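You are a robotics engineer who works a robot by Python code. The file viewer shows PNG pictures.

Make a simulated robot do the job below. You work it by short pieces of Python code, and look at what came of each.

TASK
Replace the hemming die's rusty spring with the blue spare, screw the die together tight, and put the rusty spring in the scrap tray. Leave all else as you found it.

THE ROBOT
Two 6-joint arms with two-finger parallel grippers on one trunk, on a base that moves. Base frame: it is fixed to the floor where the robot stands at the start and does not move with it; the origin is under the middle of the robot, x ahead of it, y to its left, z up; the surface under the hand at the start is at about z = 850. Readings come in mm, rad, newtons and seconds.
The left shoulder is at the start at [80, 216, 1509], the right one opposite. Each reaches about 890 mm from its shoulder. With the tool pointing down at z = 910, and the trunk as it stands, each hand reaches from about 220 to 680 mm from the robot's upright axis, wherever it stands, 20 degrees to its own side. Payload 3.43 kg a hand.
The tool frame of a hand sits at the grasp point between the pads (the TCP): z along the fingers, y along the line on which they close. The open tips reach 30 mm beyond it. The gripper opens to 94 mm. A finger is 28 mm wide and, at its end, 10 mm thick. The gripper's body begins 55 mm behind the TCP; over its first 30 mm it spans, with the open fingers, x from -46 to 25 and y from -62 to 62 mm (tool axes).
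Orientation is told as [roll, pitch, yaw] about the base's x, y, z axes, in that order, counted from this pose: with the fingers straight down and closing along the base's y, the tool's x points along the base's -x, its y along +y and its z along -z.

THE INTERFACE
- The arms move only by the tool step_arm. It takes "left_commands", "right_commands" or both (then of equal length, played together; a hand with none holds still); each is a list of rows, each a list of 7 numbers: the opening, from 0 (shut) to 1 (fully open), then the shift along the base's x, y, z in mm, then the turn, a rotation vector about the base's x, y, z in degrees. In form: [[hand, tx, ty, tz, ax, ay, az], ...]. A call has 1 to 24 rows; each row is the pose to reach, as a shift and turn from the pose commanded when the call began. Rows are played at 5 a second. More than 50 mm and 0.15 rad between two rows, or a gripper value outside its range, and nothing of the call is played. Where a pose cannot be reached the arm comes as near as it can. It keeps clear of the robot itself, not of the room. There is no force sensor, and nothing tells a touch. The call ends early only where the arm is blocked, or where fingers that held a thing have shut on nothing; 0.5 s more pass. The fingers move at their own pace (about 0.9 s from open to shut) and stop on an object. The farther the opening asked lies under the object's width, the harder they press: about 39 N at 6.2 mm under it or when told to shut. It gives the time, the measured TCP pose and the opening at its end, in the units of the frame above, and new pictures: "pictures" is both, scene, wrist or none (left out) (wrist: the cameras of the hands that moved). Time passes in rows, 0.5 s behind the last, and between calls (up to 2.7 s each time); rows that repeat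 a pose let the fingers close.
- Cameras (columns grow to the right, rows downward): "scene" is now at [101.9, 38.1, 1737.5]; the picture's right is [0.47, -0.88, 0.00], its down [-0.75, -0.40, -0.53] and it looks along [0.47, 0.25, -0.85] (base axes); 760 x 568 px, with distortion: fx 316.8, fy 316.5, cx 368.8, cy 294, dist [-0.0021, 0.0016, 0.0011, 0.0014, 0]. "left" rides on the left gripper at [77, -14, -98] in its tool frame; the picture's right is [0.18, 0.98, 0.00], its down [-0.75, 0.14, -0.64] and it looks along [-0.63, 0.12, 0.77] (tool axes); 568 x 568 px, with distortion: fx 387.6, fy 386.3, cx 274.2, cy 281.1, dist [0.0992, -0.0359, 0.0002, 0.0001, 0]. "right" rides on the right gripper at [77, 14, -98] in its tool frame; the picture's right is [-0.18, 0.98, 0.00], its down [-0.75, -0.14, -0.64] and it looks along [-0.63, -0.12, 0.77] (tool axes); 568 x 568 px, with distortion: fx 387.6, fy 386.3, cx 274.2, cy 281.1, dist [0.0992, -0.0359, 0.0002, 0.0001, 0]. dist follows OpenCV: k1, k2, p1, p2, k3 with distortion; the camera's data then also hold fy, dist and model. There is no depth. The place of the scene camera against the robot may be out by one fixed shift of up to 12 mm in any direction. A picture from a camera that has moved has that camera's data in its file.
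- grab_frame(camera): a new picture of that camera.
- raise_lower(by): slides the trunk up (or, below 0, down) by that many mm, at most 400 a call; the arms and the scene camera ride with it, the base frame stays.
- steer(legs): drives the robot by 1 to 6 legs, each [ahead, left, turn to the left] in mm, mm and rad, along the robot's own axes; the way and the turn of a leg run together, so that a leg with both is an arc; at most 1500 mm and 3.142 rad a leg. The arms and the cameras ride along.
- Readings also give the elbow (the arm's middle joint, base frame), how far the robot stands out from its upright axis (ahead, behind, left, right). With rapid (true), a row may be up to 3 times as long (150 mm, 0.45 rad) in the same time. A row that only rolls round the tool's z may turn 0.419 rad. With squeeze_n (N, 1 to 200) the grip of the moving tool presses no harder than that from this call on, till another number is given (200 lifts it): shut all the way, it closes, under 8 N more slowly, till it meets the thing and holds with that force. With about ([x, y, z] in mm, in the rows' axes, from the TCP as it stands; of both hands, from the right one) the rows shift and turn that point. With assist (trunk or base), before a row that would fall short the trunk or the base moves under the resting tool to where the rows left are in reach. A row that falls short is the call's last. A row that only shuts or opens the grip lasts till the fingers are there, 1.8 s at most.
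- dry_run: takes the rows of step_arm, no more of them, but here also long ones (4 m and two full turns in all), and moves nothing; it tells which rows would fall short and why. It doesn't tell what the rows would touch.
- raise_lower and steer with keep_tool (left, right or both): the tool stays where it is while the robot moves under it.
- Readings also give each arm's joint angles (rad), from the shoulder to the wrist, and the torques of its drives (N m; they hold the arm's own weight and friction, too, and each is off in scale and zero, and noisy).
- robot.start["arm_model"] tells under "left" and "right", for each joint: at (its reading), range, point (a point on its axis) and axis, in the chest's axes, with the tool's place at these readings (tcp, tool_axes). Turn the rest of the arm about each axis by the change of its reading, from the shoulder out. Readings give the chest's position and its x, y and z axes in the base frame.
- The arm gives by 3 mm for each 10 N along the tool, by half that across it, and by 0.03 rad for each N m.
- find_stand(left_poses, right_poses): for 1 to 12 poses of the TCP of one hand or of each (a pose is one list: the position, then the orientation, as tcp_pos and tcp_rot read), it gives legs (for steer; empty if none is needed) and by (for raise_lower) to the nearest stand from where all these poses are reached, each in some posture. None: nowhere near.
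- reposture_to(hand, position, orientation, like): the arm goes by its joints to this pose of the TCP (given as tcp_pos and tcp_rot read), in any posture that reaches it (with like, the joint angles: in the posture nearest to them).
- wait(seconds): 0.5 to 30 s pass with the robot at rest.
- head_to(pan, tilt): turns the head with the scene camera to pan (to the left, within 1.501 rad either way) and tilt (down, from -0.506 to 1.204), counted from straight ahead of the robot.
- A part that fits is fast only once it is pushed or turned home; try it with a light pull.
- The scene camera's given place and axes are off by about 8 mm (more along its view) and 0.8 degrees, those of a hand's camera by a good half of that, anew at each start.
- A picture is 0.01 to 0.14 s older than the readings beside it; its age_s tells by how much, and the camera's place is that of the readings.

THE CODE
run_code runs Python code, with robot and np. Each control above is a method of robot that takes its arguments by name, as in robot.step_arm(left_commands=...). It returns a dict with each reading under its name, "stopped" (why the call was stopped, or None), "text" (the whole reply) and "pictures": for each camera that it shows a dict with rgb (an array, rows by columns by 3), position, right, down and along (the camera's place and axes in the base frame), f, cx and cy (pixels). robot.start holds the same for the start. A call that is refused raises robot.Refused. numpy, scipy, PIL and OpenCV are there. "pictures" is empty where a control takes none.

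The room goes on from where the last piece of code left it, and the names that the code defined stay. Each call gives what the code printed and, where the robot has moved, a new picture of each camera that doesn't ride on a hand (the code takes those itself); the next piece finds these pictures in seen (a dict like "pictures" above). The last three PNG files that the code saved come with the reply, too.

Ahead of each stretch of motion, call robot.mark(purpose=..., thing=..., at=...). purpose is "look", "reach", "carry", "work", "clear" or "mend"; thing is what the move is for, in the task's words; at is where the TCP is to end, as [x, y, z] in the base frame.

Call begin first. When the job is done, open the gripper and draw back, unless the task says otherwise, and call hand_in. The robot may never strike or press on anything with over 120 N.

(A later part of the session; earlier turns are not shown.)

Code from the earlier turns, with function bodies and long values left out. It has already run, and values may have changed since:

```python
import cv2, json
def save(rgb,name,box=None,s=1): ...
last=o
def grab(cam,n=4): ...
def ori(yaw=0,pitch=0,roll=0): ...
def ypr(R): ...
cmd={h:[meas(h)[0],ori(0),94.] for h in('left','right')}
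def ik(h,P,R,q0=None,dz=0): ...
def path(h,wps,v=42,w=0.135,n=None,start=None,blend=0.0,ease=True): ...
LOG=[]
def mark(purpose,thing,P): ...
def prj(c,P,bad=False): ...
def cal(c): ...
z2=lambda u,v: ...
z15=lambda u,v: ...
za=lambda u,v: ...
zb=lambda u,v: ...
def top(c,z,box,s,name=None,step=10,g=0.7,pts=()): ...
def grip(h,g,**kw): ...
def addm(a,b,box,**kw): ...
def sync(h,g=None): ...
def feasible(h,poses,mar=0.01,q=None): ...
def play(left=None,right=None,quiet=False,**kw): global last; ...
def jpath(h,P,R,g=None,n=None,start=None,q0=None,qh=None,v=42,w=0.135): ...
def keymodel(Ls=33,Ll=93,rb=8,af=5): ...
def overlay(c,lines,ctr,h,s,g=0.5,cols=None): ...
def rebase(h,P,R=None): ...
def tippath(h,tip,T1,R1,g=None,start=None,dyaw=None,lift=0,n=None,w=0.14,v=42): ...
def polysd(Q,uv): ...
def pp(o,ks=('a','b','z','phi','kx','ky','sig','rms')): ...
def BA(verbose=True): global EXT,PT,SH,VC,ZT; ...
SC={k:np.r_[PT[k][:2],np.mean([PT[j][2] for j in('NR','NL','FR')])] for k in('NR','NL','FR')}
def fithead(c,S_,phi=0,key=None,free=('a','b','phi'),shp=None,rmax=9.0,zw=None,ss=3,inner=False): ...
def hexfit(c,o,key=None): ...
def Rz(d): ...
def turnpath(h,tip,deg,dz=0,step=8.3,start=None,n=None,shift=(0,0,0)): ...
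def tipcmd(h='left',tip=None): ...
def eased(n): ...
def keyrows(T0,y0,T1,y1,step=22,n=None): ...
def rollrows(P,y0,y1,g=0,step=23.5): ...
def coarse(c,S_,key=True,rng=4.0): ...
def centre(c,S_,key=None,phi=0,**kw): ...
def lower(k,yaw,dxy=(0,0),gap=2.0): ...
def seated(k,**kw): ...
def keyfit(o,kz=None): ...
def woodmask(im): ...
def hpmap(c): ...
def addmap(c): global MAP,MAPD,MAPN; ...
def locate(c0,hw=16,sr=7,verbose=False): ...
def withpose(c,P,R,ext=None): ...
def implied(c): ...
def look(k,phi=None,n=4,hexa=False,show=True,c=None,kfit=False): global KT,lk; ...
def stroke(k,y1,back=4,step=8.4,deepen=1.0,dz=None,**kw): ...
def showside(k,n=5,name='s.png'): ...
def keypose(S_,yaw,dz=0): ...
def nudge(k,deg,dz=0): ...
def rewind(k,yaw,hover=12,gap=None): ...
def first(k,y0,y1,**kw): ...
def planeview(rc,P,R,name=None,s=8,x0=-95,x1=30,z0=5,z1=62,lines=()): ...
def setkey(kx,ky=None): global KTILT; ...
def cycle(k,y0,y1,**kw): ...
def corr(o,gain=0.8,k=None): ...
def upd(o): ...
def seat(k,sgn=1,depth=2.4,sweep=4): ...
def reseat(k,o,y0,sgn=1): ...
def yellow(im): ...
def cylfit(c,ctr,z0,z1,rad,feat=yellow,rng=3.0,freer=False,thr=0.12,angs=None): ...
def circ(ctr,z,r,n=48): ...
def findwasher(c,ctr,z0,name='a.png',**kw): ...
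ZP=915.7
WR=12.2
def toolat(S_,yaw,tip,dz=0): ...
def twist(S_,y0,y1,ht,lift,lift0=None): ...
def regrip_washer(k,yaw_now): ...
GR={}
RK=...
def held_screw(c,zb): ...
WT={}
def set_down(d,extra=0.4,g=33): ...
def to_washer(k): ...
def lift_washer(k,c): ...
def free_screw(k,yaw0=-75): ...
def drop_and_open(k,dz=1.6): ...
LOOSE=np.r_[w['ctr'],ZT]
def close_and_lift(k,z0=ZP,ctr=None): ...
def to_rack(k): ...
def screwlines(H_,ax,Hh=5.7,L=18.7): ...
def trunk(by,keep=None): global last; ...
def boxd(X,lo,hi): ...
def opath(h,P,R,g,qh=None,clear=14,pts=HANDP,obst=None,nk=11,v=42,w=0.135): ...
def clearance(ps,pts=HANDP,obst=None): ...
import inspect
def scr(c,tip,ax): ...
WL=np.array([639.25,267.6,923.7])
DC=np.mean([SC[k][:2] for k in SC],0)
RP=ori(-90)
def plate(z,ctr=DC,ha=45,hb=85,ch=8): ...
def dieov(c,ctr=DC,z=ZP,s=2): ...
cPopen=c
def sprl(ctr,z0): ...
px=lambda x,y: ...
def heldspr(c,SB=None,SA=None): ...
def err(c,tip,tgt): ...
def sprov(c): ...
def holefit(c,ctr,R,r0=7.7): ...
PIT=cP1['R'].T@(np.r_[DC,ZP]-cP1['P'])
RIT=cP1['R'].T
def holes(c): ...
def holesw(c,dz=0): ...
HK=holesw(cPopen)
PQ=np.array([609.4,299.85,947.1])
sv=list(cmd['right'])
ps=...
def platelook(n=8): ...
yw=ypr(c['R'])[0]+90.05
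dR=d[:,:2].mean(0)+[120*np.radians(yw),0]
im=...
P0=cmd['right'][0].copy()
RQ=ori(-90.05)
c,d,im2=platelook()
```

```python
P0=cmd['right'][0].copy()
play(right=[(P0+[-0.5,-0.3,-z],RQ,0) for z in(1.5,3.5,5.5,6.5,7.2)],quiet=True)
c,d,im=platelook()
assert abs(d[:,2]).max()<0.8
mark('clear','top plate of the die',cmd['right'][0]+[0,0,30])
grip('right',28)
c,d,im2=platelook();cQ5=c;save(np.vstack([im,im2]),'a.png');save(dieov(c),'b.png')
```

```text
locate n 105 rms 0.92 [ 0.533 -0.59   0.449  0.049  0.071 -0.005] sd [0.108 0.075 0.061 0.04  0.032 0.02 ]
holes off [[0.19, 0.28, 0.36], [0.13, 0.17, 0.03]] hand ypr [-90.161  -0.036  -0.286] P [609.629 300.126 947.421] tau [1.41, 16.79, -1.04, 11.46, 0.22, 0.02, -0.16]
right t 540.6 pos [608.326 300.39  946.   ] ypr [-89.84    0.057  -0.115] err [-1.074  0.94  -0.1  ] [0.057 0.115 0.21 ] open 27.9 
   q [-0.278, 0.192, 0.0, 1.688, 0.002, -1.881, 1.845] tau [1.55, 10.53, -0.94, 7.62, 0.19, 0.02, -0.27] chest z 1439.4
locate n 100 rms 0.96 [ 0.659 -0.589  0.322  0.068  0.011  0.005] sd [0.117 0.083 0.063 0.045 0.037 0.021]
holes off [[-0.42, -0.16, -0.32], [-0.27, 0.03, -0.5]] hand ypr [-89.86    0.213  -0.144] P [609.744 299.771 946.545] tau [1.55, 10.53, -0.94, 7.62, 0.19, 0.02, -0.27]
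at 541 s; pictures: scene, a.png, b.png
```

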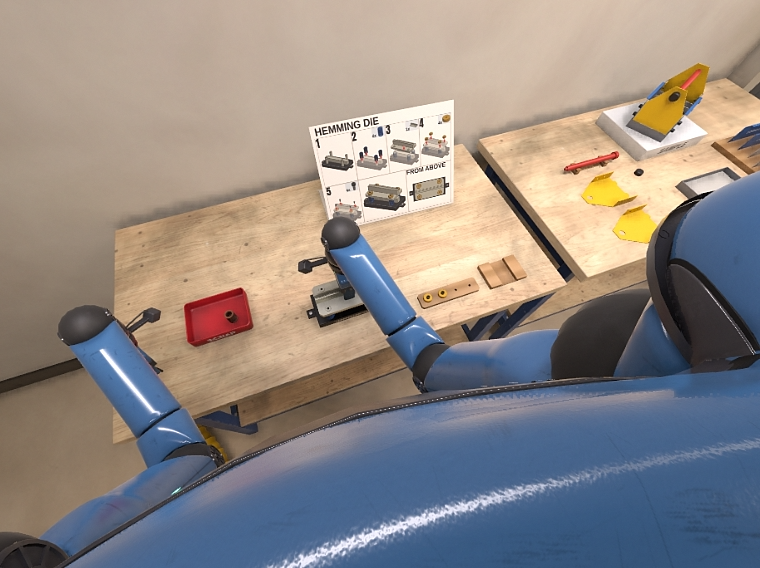

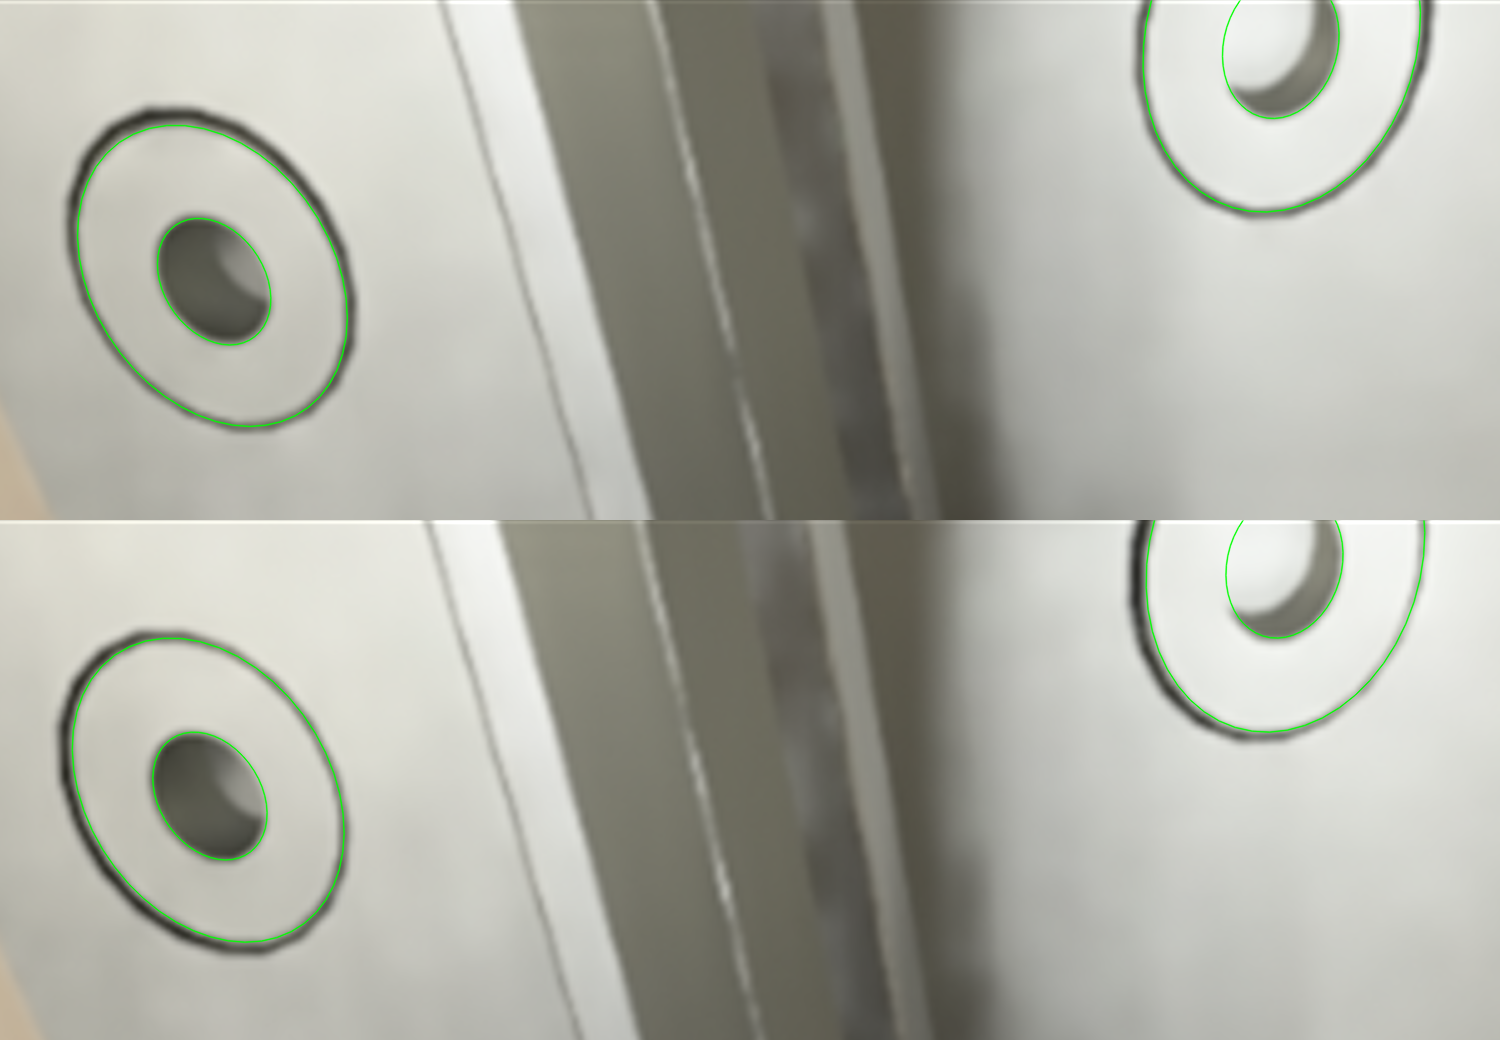

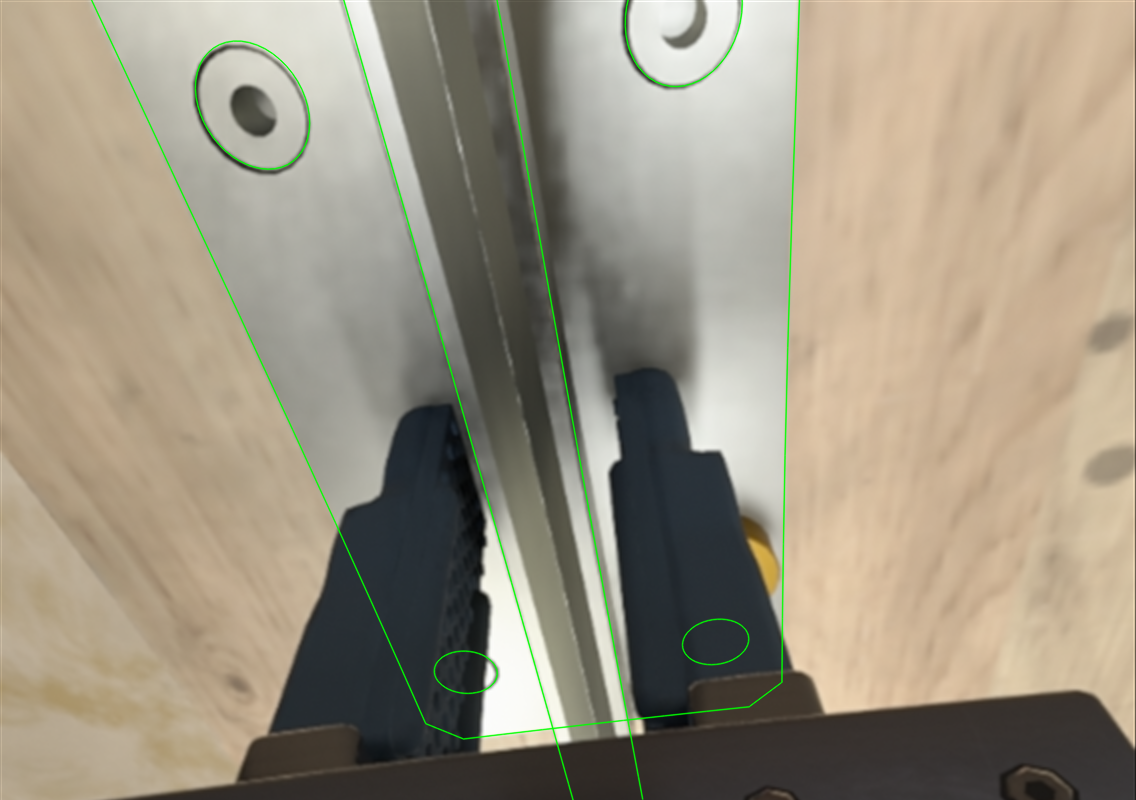

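```python
for o,cm in LOG:
    if 395<o['time_s']<472: print(round(o['time_s'],1),np.round(cm['right'][0],1),np.round(ypr(cm['right'][1]))[0],round(cm['right'][2]),o['right_opening'],o['stopped'])
ims=[]
for k,q in GR.items():
    w=findwasher(q,SC[k],ZP,None);print(k,q['rd']['time_s'],q['rd']['right_opening'],q['R'].T@(np.r_[w['ctr'][:2],ZP]-q['P']),ypr(q['R']));ims.append(overlay(q,[],(275,210),60,4,g=.6))
save(np.hstack(ims),'a.png');print(WT)
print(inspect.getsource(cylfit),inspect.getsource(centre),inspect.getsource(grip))
```

```text
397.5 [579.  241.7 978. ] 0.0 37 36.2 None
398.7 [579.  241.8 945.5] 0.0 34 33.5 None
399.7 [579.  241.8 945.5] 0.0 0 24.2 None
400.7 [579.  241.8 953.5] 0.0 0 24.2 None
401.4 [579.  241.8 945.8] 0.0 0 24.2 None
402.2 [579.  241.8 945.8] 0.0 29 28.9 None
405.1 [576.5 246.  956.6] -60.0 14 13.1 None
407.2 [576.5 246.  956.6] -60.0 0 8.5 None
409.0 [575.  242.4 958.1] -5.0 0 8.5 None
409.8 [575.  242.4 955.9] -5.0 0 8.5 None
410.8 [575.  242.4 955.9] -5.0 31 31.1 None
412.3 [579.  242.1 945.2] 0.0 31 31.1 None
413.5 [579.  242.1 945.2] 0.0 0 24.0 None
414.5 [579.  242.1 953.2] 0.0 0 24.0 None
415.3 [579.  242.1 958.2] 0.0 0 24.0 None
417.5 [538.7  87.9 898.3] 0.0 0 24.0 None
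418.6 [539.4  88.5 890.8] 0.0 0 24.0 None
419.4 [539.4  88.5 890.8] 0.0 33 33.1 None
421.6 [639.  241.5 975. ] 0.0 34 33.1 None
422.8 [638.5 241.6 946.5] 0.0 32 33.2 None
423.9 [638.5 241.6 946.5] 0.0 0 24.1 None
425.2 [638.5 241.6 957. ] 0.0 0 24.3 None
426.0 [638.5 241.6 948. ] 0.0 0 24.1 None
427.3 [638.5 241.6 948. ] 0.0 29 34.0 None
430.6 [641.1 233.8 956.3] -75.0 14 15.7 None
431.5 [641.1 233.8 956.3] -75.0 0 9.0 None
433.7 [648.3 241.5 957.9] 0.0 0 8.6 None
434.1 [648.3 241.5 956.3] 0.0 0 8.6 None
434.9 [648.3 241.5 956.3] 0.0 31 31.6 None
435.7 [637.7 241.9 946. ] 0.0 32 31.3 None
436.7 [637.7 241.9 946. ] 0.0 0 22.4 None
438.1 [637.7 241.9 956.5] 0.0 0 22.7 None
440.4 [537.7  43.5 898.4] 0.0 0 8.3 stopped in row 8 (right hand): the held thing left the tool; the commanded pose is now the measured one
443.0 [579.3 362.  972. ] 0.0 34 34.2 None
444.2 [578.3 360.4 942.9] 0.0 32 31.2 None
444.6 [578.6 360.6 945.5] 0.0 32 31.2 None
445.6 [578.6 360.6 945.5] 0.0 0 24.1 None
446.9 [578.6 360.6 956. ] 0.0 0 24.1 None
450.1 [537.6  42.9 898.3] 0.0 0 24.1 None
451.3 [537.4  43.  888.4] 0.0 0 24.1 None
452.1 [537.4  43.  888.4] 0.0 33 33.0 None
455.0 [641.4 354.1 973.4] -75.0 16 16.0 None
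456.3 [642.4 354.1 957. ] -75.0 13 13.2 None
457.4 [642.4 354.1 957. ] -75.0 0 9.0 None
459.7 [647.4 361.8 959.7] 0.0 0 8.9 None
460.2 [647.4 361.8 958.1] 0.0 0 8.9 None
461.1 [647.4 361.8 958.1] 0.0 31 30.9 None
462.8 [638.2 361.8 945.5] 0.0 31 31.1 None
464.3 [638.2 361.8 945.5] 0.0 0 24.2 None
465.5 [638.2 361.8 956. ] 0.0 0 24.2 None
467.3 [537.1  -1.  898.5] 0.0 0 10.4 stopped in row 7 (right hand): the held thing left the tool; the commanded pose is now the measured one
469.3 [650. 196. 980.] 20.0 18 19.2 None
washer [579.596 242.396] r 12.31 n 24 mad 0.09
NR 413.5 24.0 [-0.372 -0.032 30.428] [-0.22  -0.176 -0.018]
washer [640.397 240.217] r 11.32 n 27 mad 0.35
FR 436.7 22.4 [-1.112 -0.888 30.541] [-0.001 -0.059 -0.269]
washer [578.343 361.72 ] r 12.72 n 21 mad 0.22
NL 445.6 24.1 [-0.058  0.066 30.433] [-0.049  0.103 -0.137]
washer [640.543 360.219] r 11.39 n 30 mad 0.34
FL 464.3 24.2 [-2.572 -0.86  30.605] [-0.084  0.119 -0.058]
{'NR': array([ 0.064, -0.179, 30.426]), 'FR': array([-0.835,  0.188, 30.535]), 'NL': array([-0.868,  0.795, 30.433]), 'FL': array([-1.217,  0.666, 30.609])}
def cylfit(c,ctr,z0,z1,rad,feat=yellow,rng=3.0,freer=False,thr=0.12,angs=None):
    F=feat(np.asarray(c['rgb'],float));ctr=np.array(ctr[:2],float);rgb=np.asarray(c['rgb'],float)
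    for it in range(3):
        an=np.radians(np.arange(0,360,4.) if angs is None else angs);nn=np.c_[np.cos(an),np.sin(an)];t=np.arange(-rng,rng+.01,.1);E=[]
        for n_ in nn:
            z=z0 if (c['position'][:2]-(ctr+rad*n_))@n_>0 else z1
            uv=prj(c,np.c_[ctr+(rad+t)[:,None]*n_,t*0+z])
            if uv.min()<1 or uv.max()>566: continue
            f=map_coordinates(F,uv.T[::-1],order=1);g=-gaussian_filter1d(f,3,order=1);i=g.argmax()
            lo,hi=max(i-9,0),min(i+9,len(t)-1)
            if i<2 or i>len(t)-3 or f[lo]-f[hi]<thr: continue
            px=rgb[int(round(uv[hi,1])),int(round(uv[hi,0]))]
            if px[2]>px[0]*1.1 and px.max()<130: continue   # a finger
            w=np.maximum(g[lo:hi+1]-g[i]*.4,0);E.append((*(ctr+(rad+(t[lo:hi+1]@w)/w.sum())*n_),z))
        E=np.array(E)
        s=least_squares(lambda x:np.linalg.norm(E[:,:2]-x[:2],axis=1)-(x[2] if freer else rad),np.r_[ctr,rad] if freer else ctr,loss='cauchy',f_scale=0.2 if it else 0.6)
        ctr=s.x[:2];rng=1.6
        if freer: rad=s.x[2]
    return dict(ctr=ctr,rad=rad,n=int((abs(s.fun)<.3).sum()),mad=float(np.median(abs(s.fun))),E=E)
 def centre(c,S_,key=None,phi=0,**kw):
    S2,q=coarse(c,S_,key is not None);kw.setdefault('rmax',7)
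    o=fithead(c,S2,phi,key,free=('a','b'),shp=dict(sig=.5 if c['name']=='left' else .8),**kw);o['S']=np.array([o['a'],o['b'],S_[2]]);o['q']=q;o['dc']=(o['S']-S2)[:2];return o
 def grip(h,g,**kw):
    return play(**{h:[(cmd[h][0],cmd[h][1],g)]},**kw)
at 541 s; pictures: a.png
```

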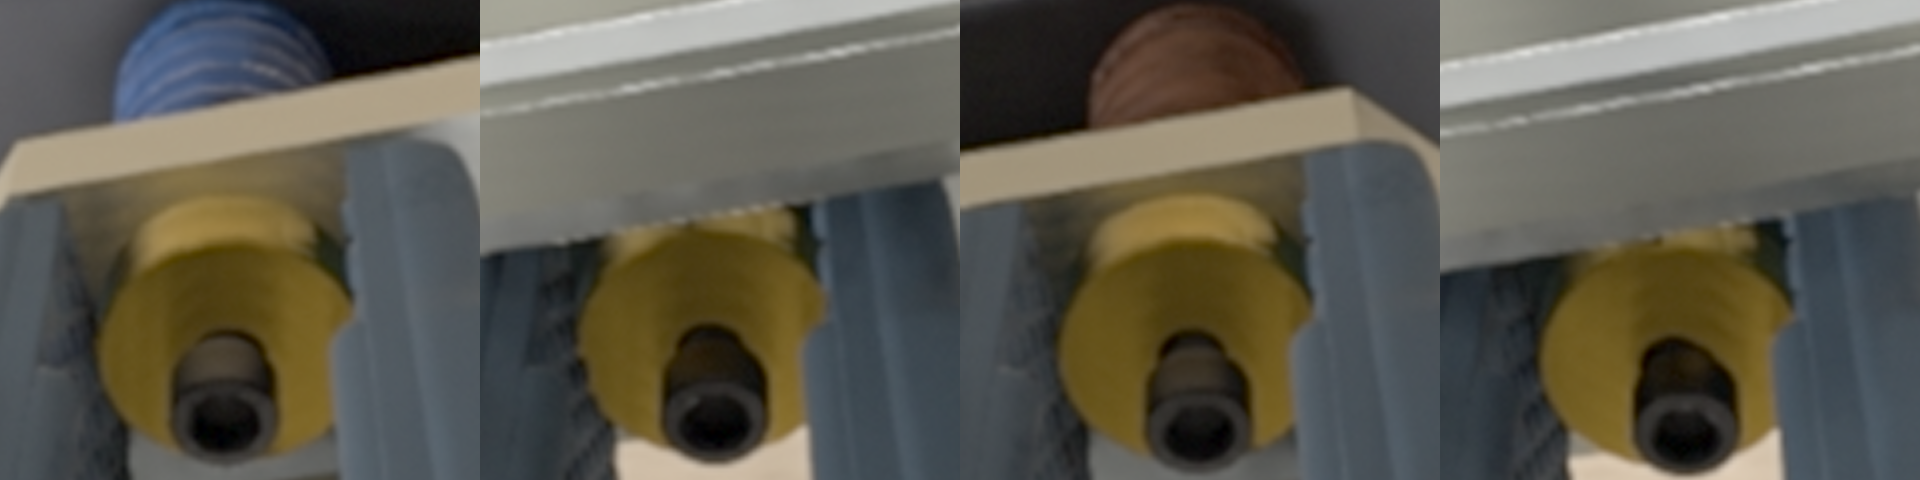

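```python
R0y=ori(0);P0=cmd['right'][0].copy()
mark('reach','washer and screw',np.r_[WL[:2],945.6])
ps=path('right',[(P0+[0,0,29],RQ,28),(np.r_[WL[:2],975.5],R0y,32)],v=14,w=0.14,blend=.4)
play(right=ps,quiet=True)
c=locate(grab('right',6),verbose=True);cW0=c;print(c['P']-cmd['right'][0])
w=findwasher(c,WL,ZP,None)
o=centre(c,np.r_[w['ctr'][:2],933.7],zw=ZP+8);print(o['S'],o['q'])
save(np.hstack([w['im'],overlay(c,[circ(SC['FR'],ZP,r) for r in(3.05,7.25)],prj(c,np.r_[SC['FR'][:2],ZP])[0],60,5,g=.8)]),'a.png');save(c['rgb'],'b.png',None,1.5)
```

```text
locate n 183 rms 0.46 [ 0.597  0.052  0.098 -0.063  0.059  0.019] sd [0.083 0.094 0.078 0.018 0.034 0.015]
[ 0.672 -0.045  0.022]
washer [639.187 267.778] r 12.21 n 64 mad 0.11
[639.84  267.585 933.7  ] 0.2914094
at 544 s; pictures: scene, a.png, b.png
```

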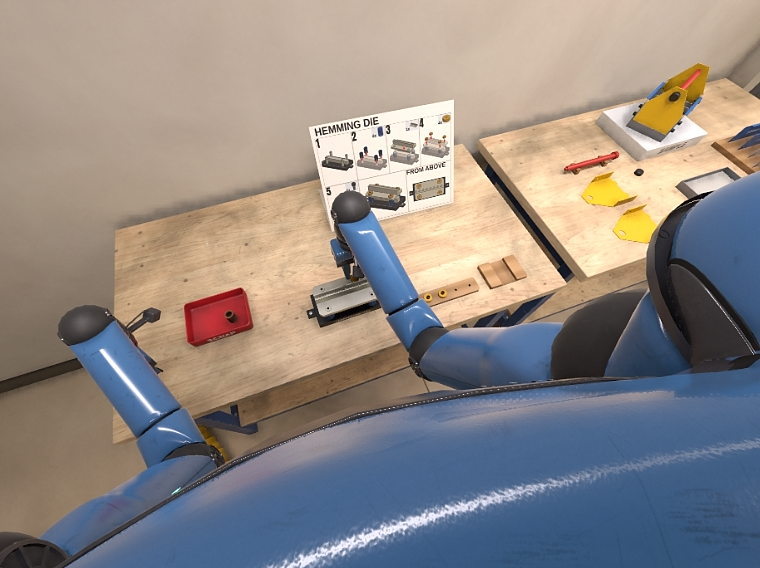

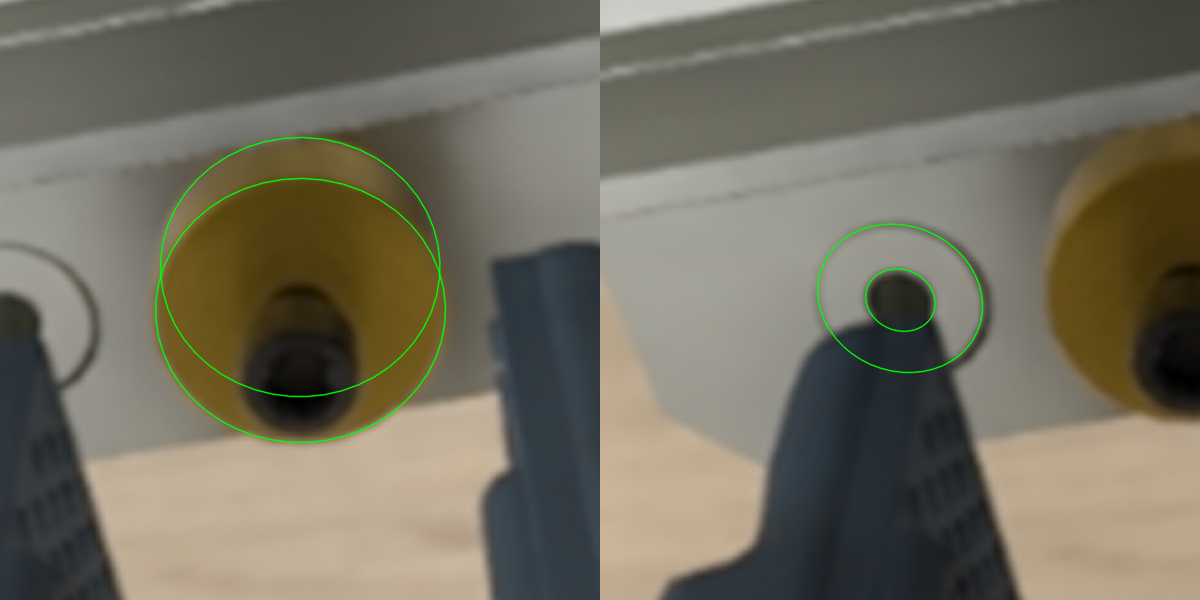

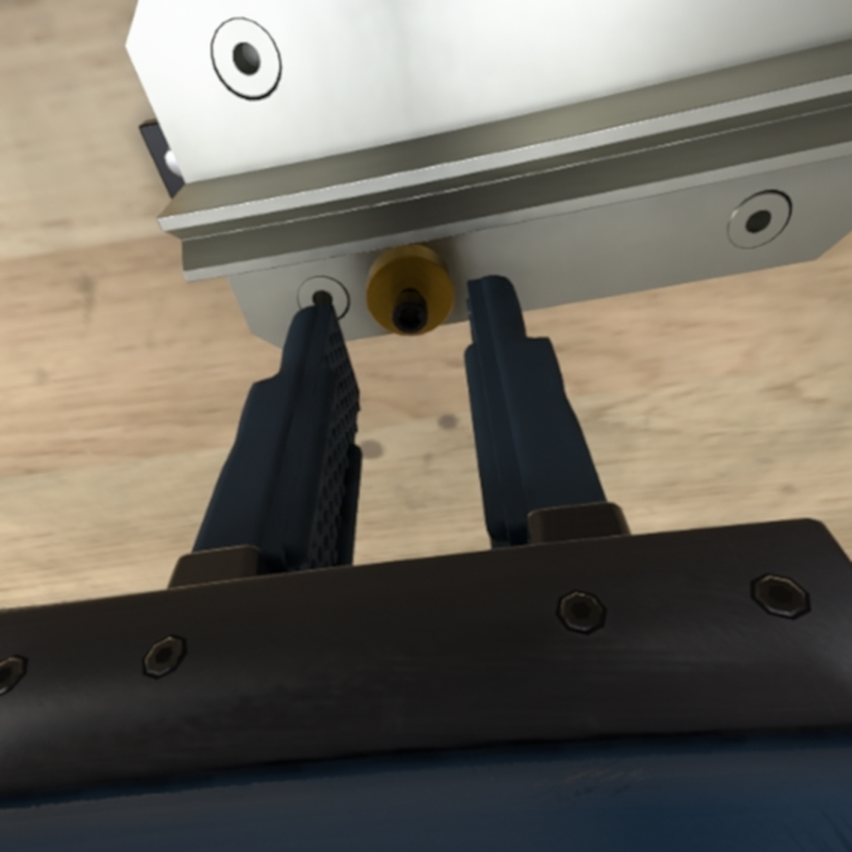

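```python
off=c['P']-cmd['right'][0];GW=np.r_[w['ctr'][:2]-off[:2],945.6]
play(right=path('right',[(GW,R0y,29)],v=9),quiet=True)
grip('right',0,squeeze_n=7)
g0=locate(grab('right',6));zb=g0['P'][2]-ZP;print(g0['P'],zb)
def wview(q): return overlay(q,[circ(q['P'],q['P'][2]-zb+8,WR)],(275,210),55,5,g=.6)
assert last['right_opening']>21.5
mark('carry','washer and screw',np.r_[SC['FR'][:2],946.2])
T=np.r_[SC['FR'][:2]-(g0['P']-GW)[:2],GW[2]+8.2]
play(right=[(GW+[0,0,z],R0y,0) for z in(1.5,4,7)]+[(GW+(T-GW)*[f,f,1]+[0,0,dz],R0y,0) for f,dz in((.1,1),(.35,1),(.65,1),(.9,.5),(1,0))])
g1=locate(grab('right',6));wt,o=held_screw(g1,zb);print(wt,o['q'],'head off',o['S']-SC['FR'])
save(np.hstack([wview(g0),wview(g1)]),'a.png')
```

```text
right t 546.5 pos [638.56  269.149 946.4  ] ypr [ 0.401  0.286 -0.   ] err [0.045 1.326 0.8  ] [-0.001  0.286  0.401] open 22.6 
   q [-0.188, 0.25, 0.0, 1.607, 0.0, -1.864, 0.183] tau [1.23, 11.09, -0.97, 7.13, 0.27, 0.09, -0.16] chest z 1439.4
[638.301 268.066 946.416] 30.71607889617428
right t 548.5 pos [638.648 241.669 953.2  ] ypr [0.401 0.286 0.057] err [-0.583  0.428 -0.6  ] [0.056 0.287 0.401] open 22.6 
   q [-0.129, 0.243, 0.0, 1.642, 0.002, -1.89, 0.122] tau [1.65, 11.62, -1.0, 7.53, 0.05, -0.01, -0.25] chest z 1439.4
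[-0.757 -1.168 30.716] 0.35553977 head off [ 0.185 -1.186  7.287]
at 548 s; pictures: scene, a.png
```

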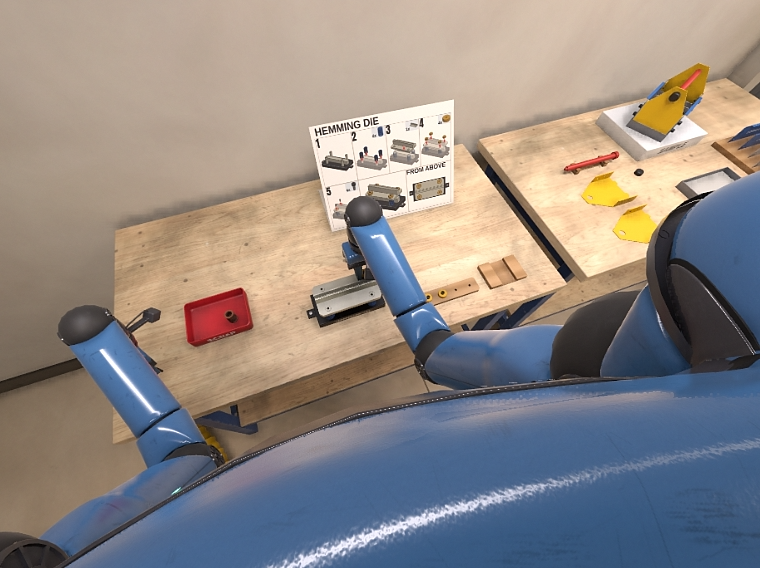

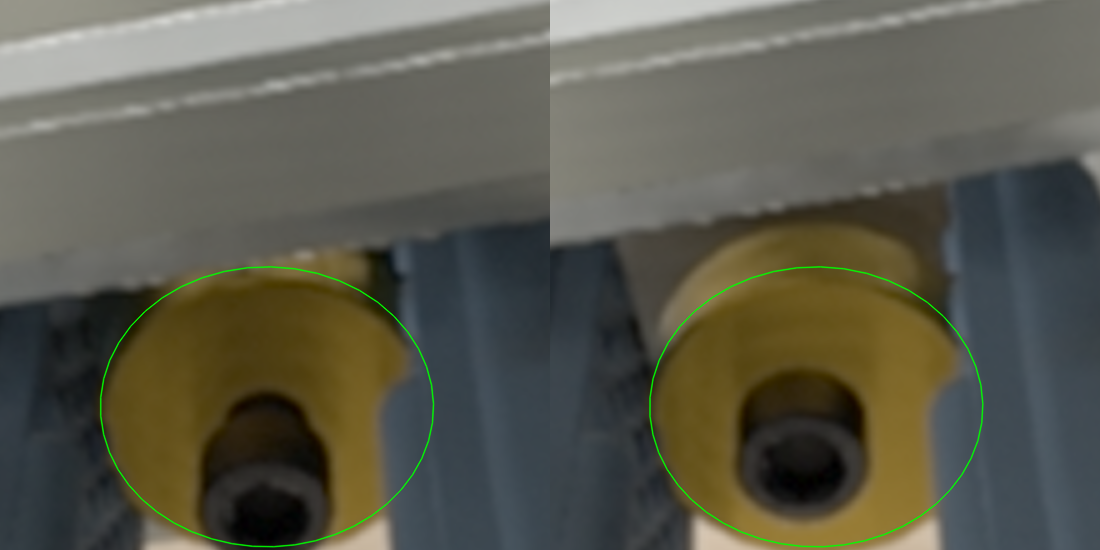

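```python
def hang(k):
    q=locate(grab('right',6));wt,o=held_screw(q,zb);e=o['S']-SC[k];print('in tool',wt,'head off',e,'open',last['right_opening']);return q,e
e=o['S']-SC['FR'];P0=cmd['right'][0].copy()
play(right=[(P0-[e[0],e[1]*1.15,z],R0y,0) for z in(.5,1.3)],quiet=True)
g2,e=hang('FR');ims=[wview(g2)]
if np.hypot(*e[:2])<0.6:
    P0=cmd['right'][0].copy();play(right=[(P0-[e[0]*.6,e[1]*.6,z],R0y,0) for z in(.6,1.6,3,4.5,e[2]-.2,e[2]+.4)],quiet=True)
    g3=locate(grab('right',6));print(g3['P'][2]-ZP-zb);ims.append(wview(g3))
    o=centre(g3,SC['FR']+[0,0,4.8],zw=ZP+8);print(o['S']-SC['FR'])
save(np.hstack(ims),'a.png')
```

```text
in tool [-0.767 -1.17  30.716] head off [0.044 0.164 6.363] open 22.6
0.3746748387846992
[-1.05   0.316  4.8  ]
at 551 s; pictures: scene, a.png
```

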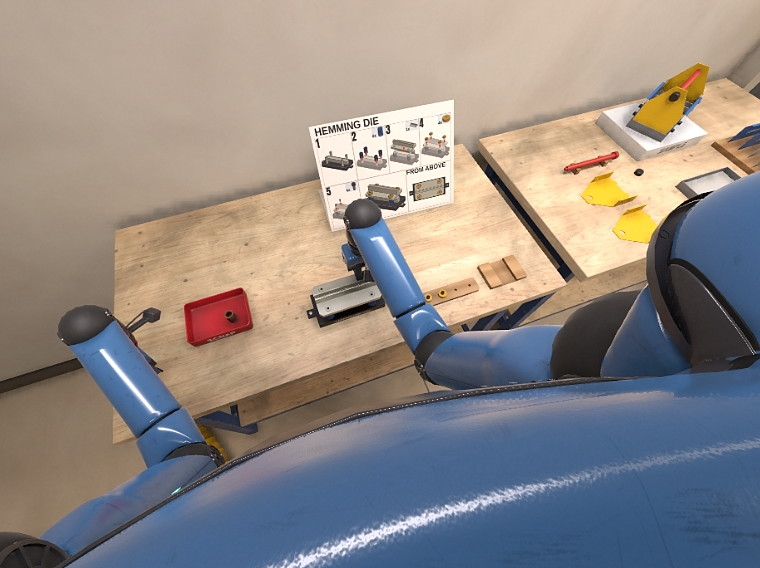

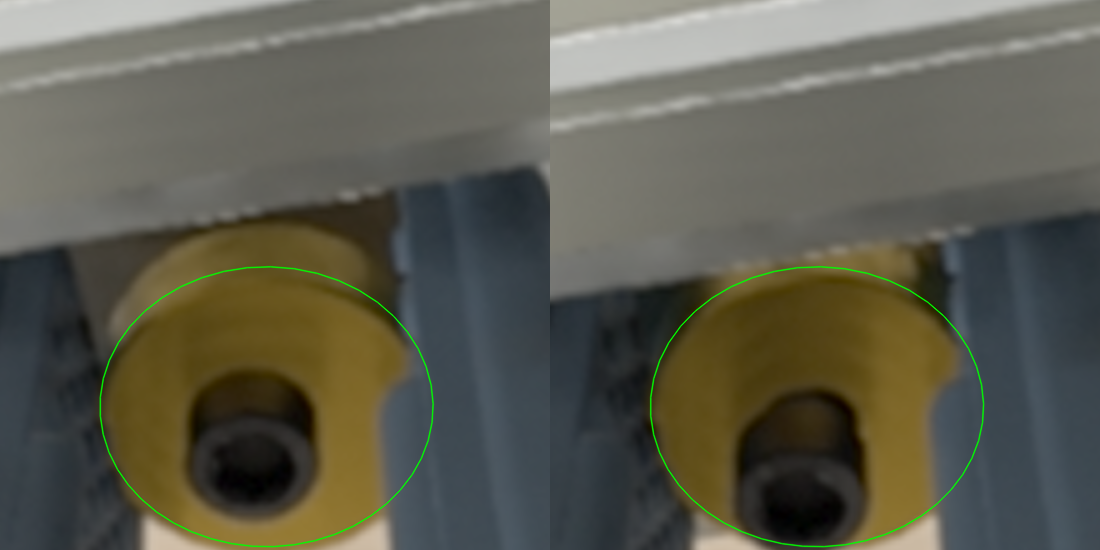

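```python
print(g1['P'],g2['P'],g3['P'],cmd['right'][0],ypr(g2['R']),ypr(g3['R']))
g3=locate(grab('right',10),verbose=True);print(g3['P'])
def headov(q,S,dz,ctr=None): return overlay(q,[circ(S,S[2]+dz,4.75),circ(S,S[2]+dz-5.2,4.75),circ(S,ZP+8,WR),circ(S,ZP+8,3.0)],prj(q,S)[0],42,8,g=.45)
for dz in(4,4.5,5,5.5):
    o=centre(g3,SC['FR']+[0,0,dz],zw=ZP+8.4);print(dz,o['S']-SC['FR'],o['q'],o['dc'])
save(np.hstack([headov(g2,SC['FR'],6.36),headov(g3,SC['FR'],5)]),'a.png')
```

```text
[638.549 241.444 953.751] [638.396 242.813 952.827] [638.578 242.818 946.791] [639.019 242.506 945.737] [0.391 0.357 0.005] [ 0.326  0.377 -0.073]
locate n 127 rms 0.67 [ 0.461  0.361 -0.319 -0.049  0.098  0.079] sd [0.09  0.102 0.097 0.022 0.049 0.021]
[638.577 242.805 946.772]
4 [ 0.739 -0.047  4.   ] 0.29142407 [ 0.614 -0.047]
4.5 [-0.192  0.135  4.5  ] 0.28709114 [0.058 0.135]
5 [-0.928  0.286  5.   ] 0.28360257 [-0.303  0.161]
5.5 [-1.553  0.39   5.5  ] 0.2797896 [-0.428  0.14 ]
at 551 s; pictures: a.png
```

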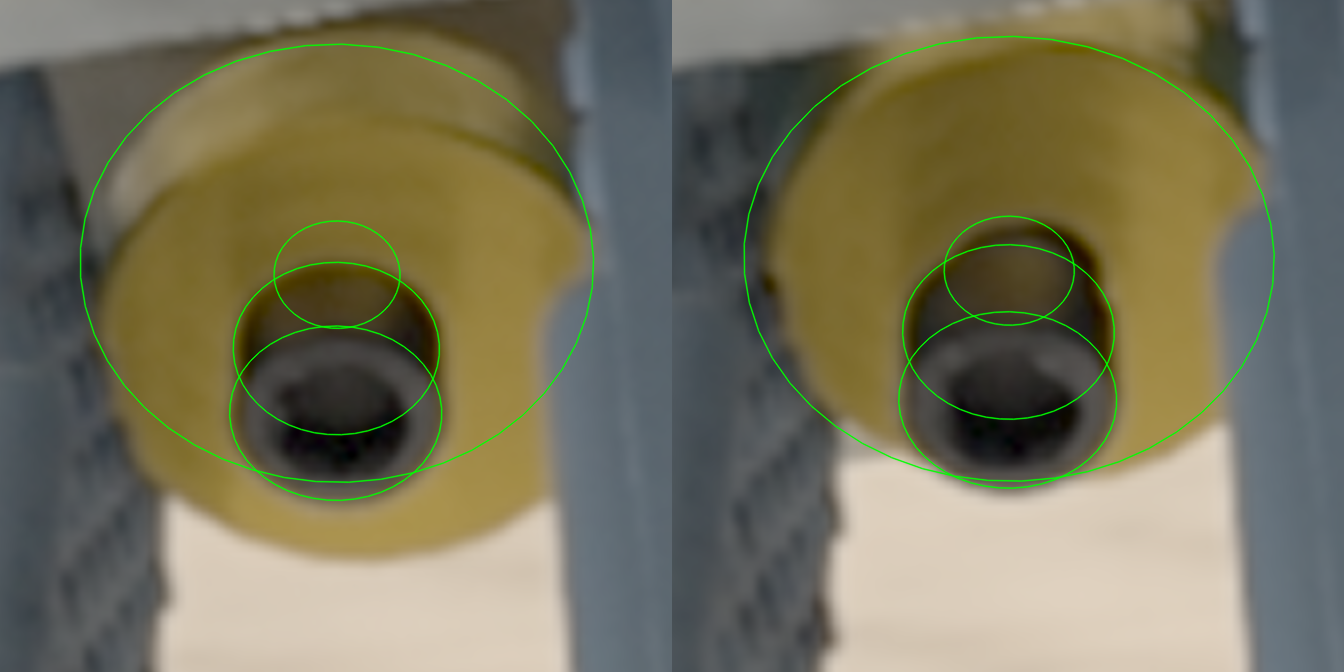

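```python
P0=cmd['right'][0].copy();play(right=[(P0+[-.3,-1.0,-.3],R0y,0)],quiet=True)
mark('clear','washer and screw',P0+[0,0,30]);grip('right',31,quiet=True)
g4=locate(grab('right',10));print(g4['P'])
save(np.hstack([headov(g3,SC['FR'],5),headov(g4,SC['FR'],5)]),'a.png')
print(RK,LOOSE)
for P in([547,163.4,880],[540,88,890],[579,242,960]): print(ik('right',np.array(P,float),R0y))
```

```text
[638.205 241.891 946.065]
{'NR': array([538.6,  87.7, 859.9]), 'FR': array([546.966, 163.367, 849.572]), 'NL': array([538.5,  43.7, 859.9]), 'FL': array([538.35,  -0.3 , 859.9 ])} [546.966 163.367 849.572]
(array([ 0.063, -0.043,  0.   ,  1.76 ,  0.   , -1.717, -0.063]), 0.0, 0.291)
(array([ 0.283, -0.025,  0.   ,  1.772,  0.   , -1.746, -0.283]), 0.0, 0.261)
(array([-0.152,  0.086,  0.   ,  1.866,  0.   , -1.952,  0.153]), 0.0, 0.055)
at 552 s; pictures: scene, a.png
```

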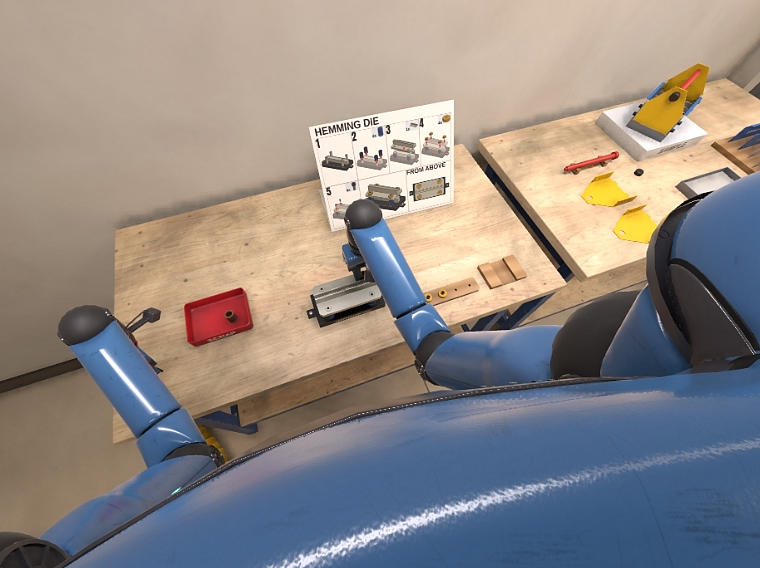

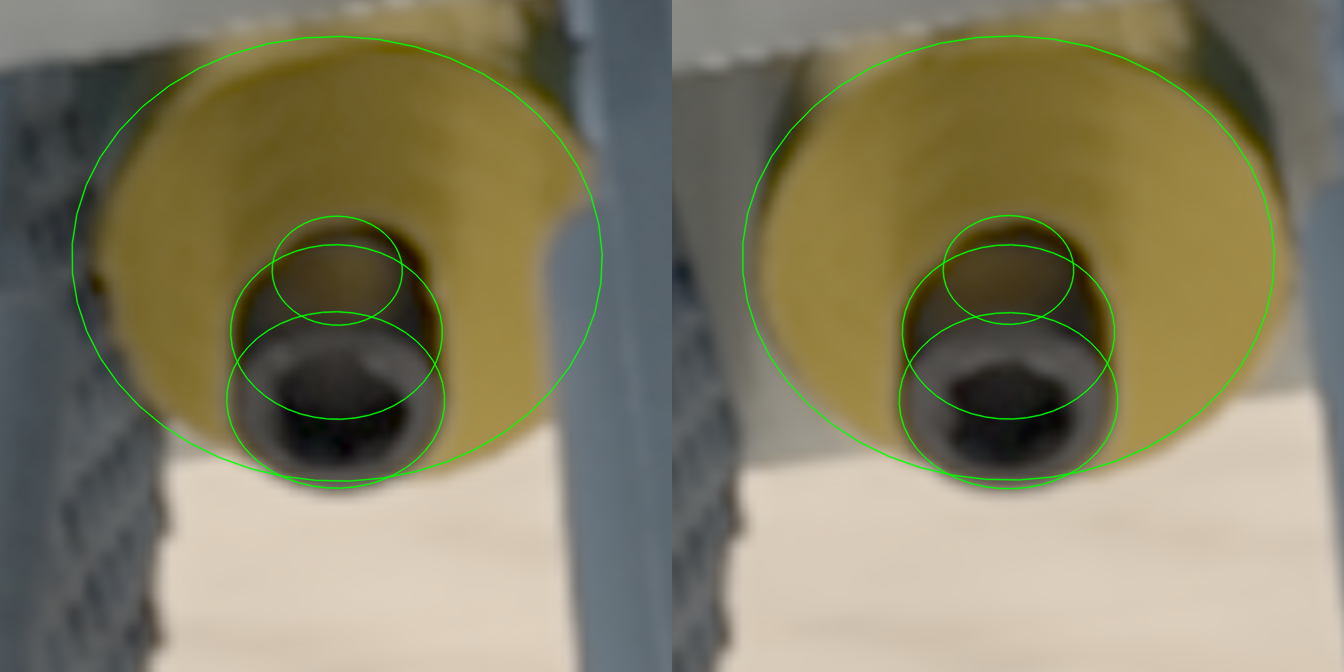

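```python
def fetch(ctr,z0,wps,g=31):
    mark('reach','washer and screw',np.r_[ctr[:2],z0+30])
    play(right=path('right',[(np.array(p,float),R0y,g) for p in wps]+[(np.r_[ctr[:2],z0+57],R0y,g)],v=30,blend=.55),quiet=True)
    c=locate(grab('right',6));off=c['P']-cmd['right'][0];print('off',off);w=findwasher(c,ctr,z0,'b.png');return c,w,off
P0=cmd['right'][0].copy()
c,w,off=fetch(LOOSE,ZT,[P0+[0,0,30],(625,180,968),(560,163,935)])
```

```text
off [-0.013 -0.326 -0.708]
washer [546.755 163.33 ] r 12.12 n 73 mad 0.07
at 554 s; pictures: scene, b.png
```

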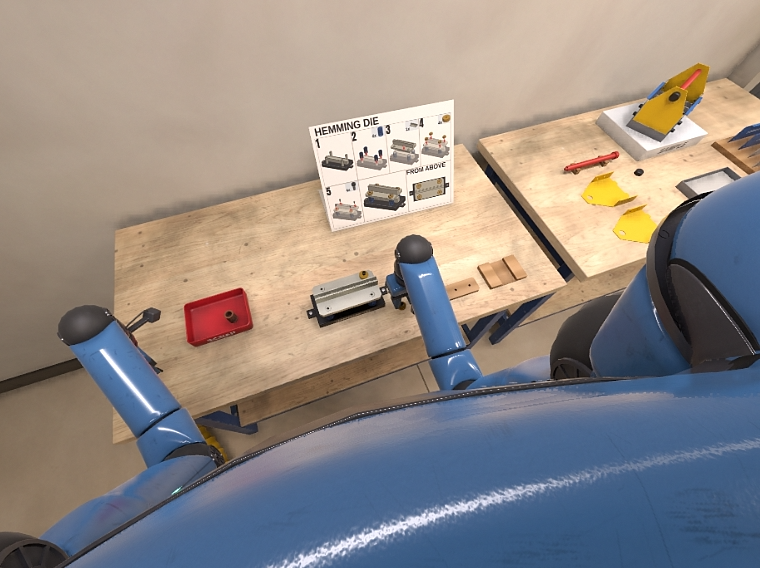

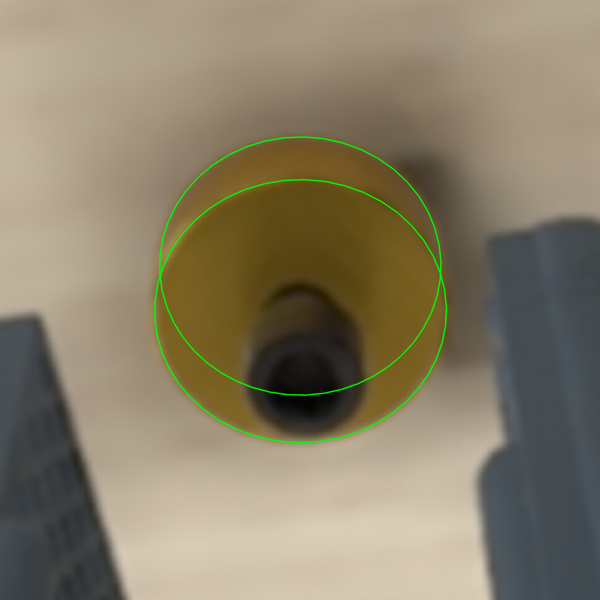

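```python
def take(w,off,z0):
    global zb
    GW=np.r_[w['ctr'][:2]-off[:2]*.7,z0+29.9-off[2]*.5]
    play(right=path('right',[(GW,R0y,29)],v=9),quiet=True)
    grip('right',0,squeeze_n=7,quiet=True)
    g0=locate(grab('right',6));zb=g0['P'][2]-z0;print('grip',g0['P'][:2]-w['ctr'][:2],zb,last['right_opening'])
    assert last['right_opening']>21.5
    return g0
g0=take(w,off,ZT)
mark('carry','washer and screw',np.r_[SC['FL'][:2],946.2])
P0=cmd['right'][0].copy();play(right=[(P0+[0,0,z],R0y,0) for z in(1.5,4,7,10,12)],quiet=True)
g1,e=hang('FL');save(np.hstack([wview(g0),wview(g1)]),'a.png')
```

```text
grip [-1.486 -0.058] 30.443139224215543 22.9
in tool [-1.627  0.351 30.443] head off [ -91.652 -197.096  -54.181] open 22.9
at 558 s; pictures: scene, a.png
```

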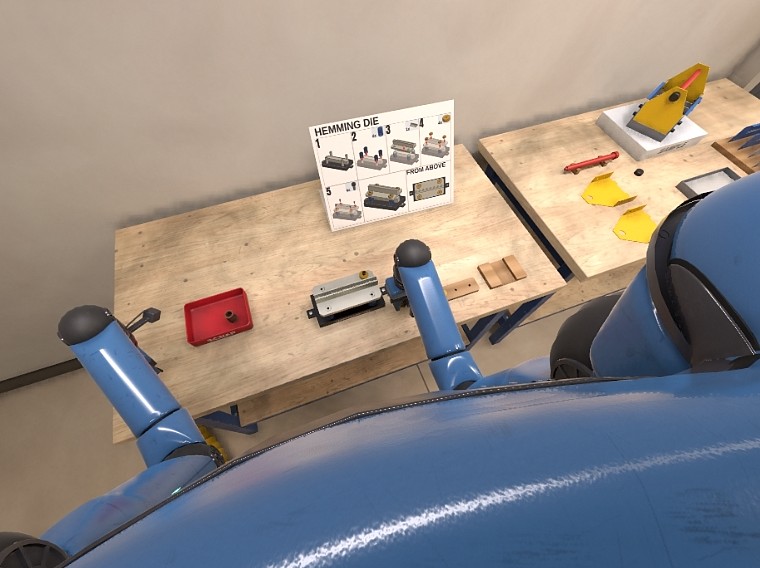

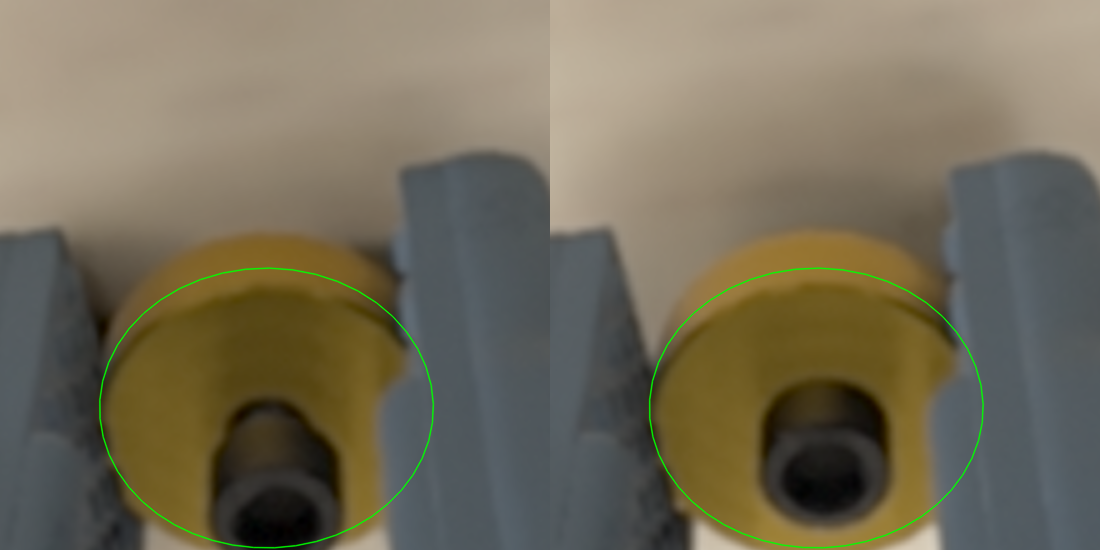

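```python
play(right=path('right',[(np.array([575,158,898.]),R0y,0),(np.array([630,158,904.]),R0y,0)],v=16,blend=.7),quiet=True)
g2,e=hang('FL');save(np.hstack([wview(g0),wview(g1),wview(g2)]),'a.png')
```

```text
in tool [-1.602  0.346 30.443] head off [  -7.725 -203.312  -43.009] open 22.9
at 560 s; pictures: scene, a.png
```

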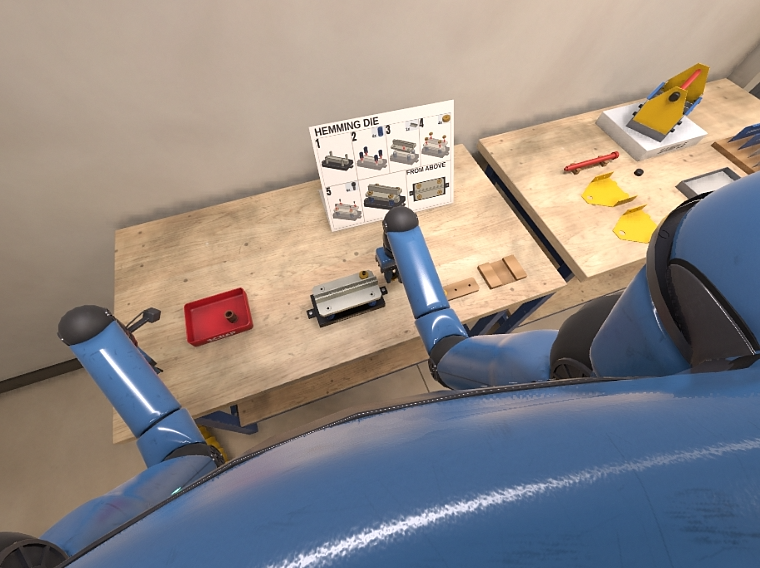

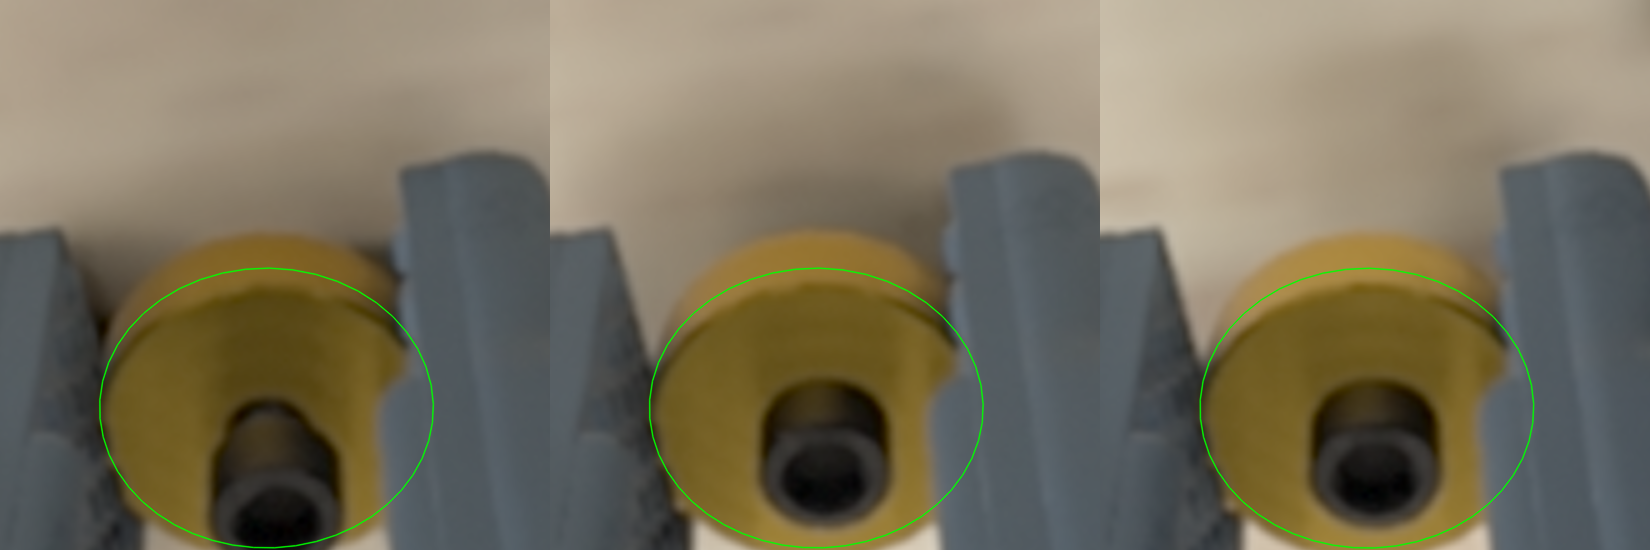

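```python
def bring(k,wps,wt):
    T=np.r_[SC[k][:2]-(R0y@wt)[:2],ZP+zb+8.3]
    ps=path('right',[(np.array(p,float),R0y,0) for p in wps]+[(T+[0,0,3],R0y,0)],v=17,blend=.7)+[(T,R0y,0)]
    play(right=ps,quiet=True);q,e=hang(k);return q,e
g3,e=bring('FL',[(636,163,950),(638,190,978),(638,280,978),(638,345,963)],np.array([-1.6,0.35,zb]))
save(np.hstack([cv2.resize(wview(g3),(672,672)),headov(g3,SC['FL'],e[2])]),'a.png')
```

```text
in tool [-1.631  0.376 30.443] head off [-0.962  1.366  8.543] open 22.9
at 564 s; pictures: scene, a.png
```

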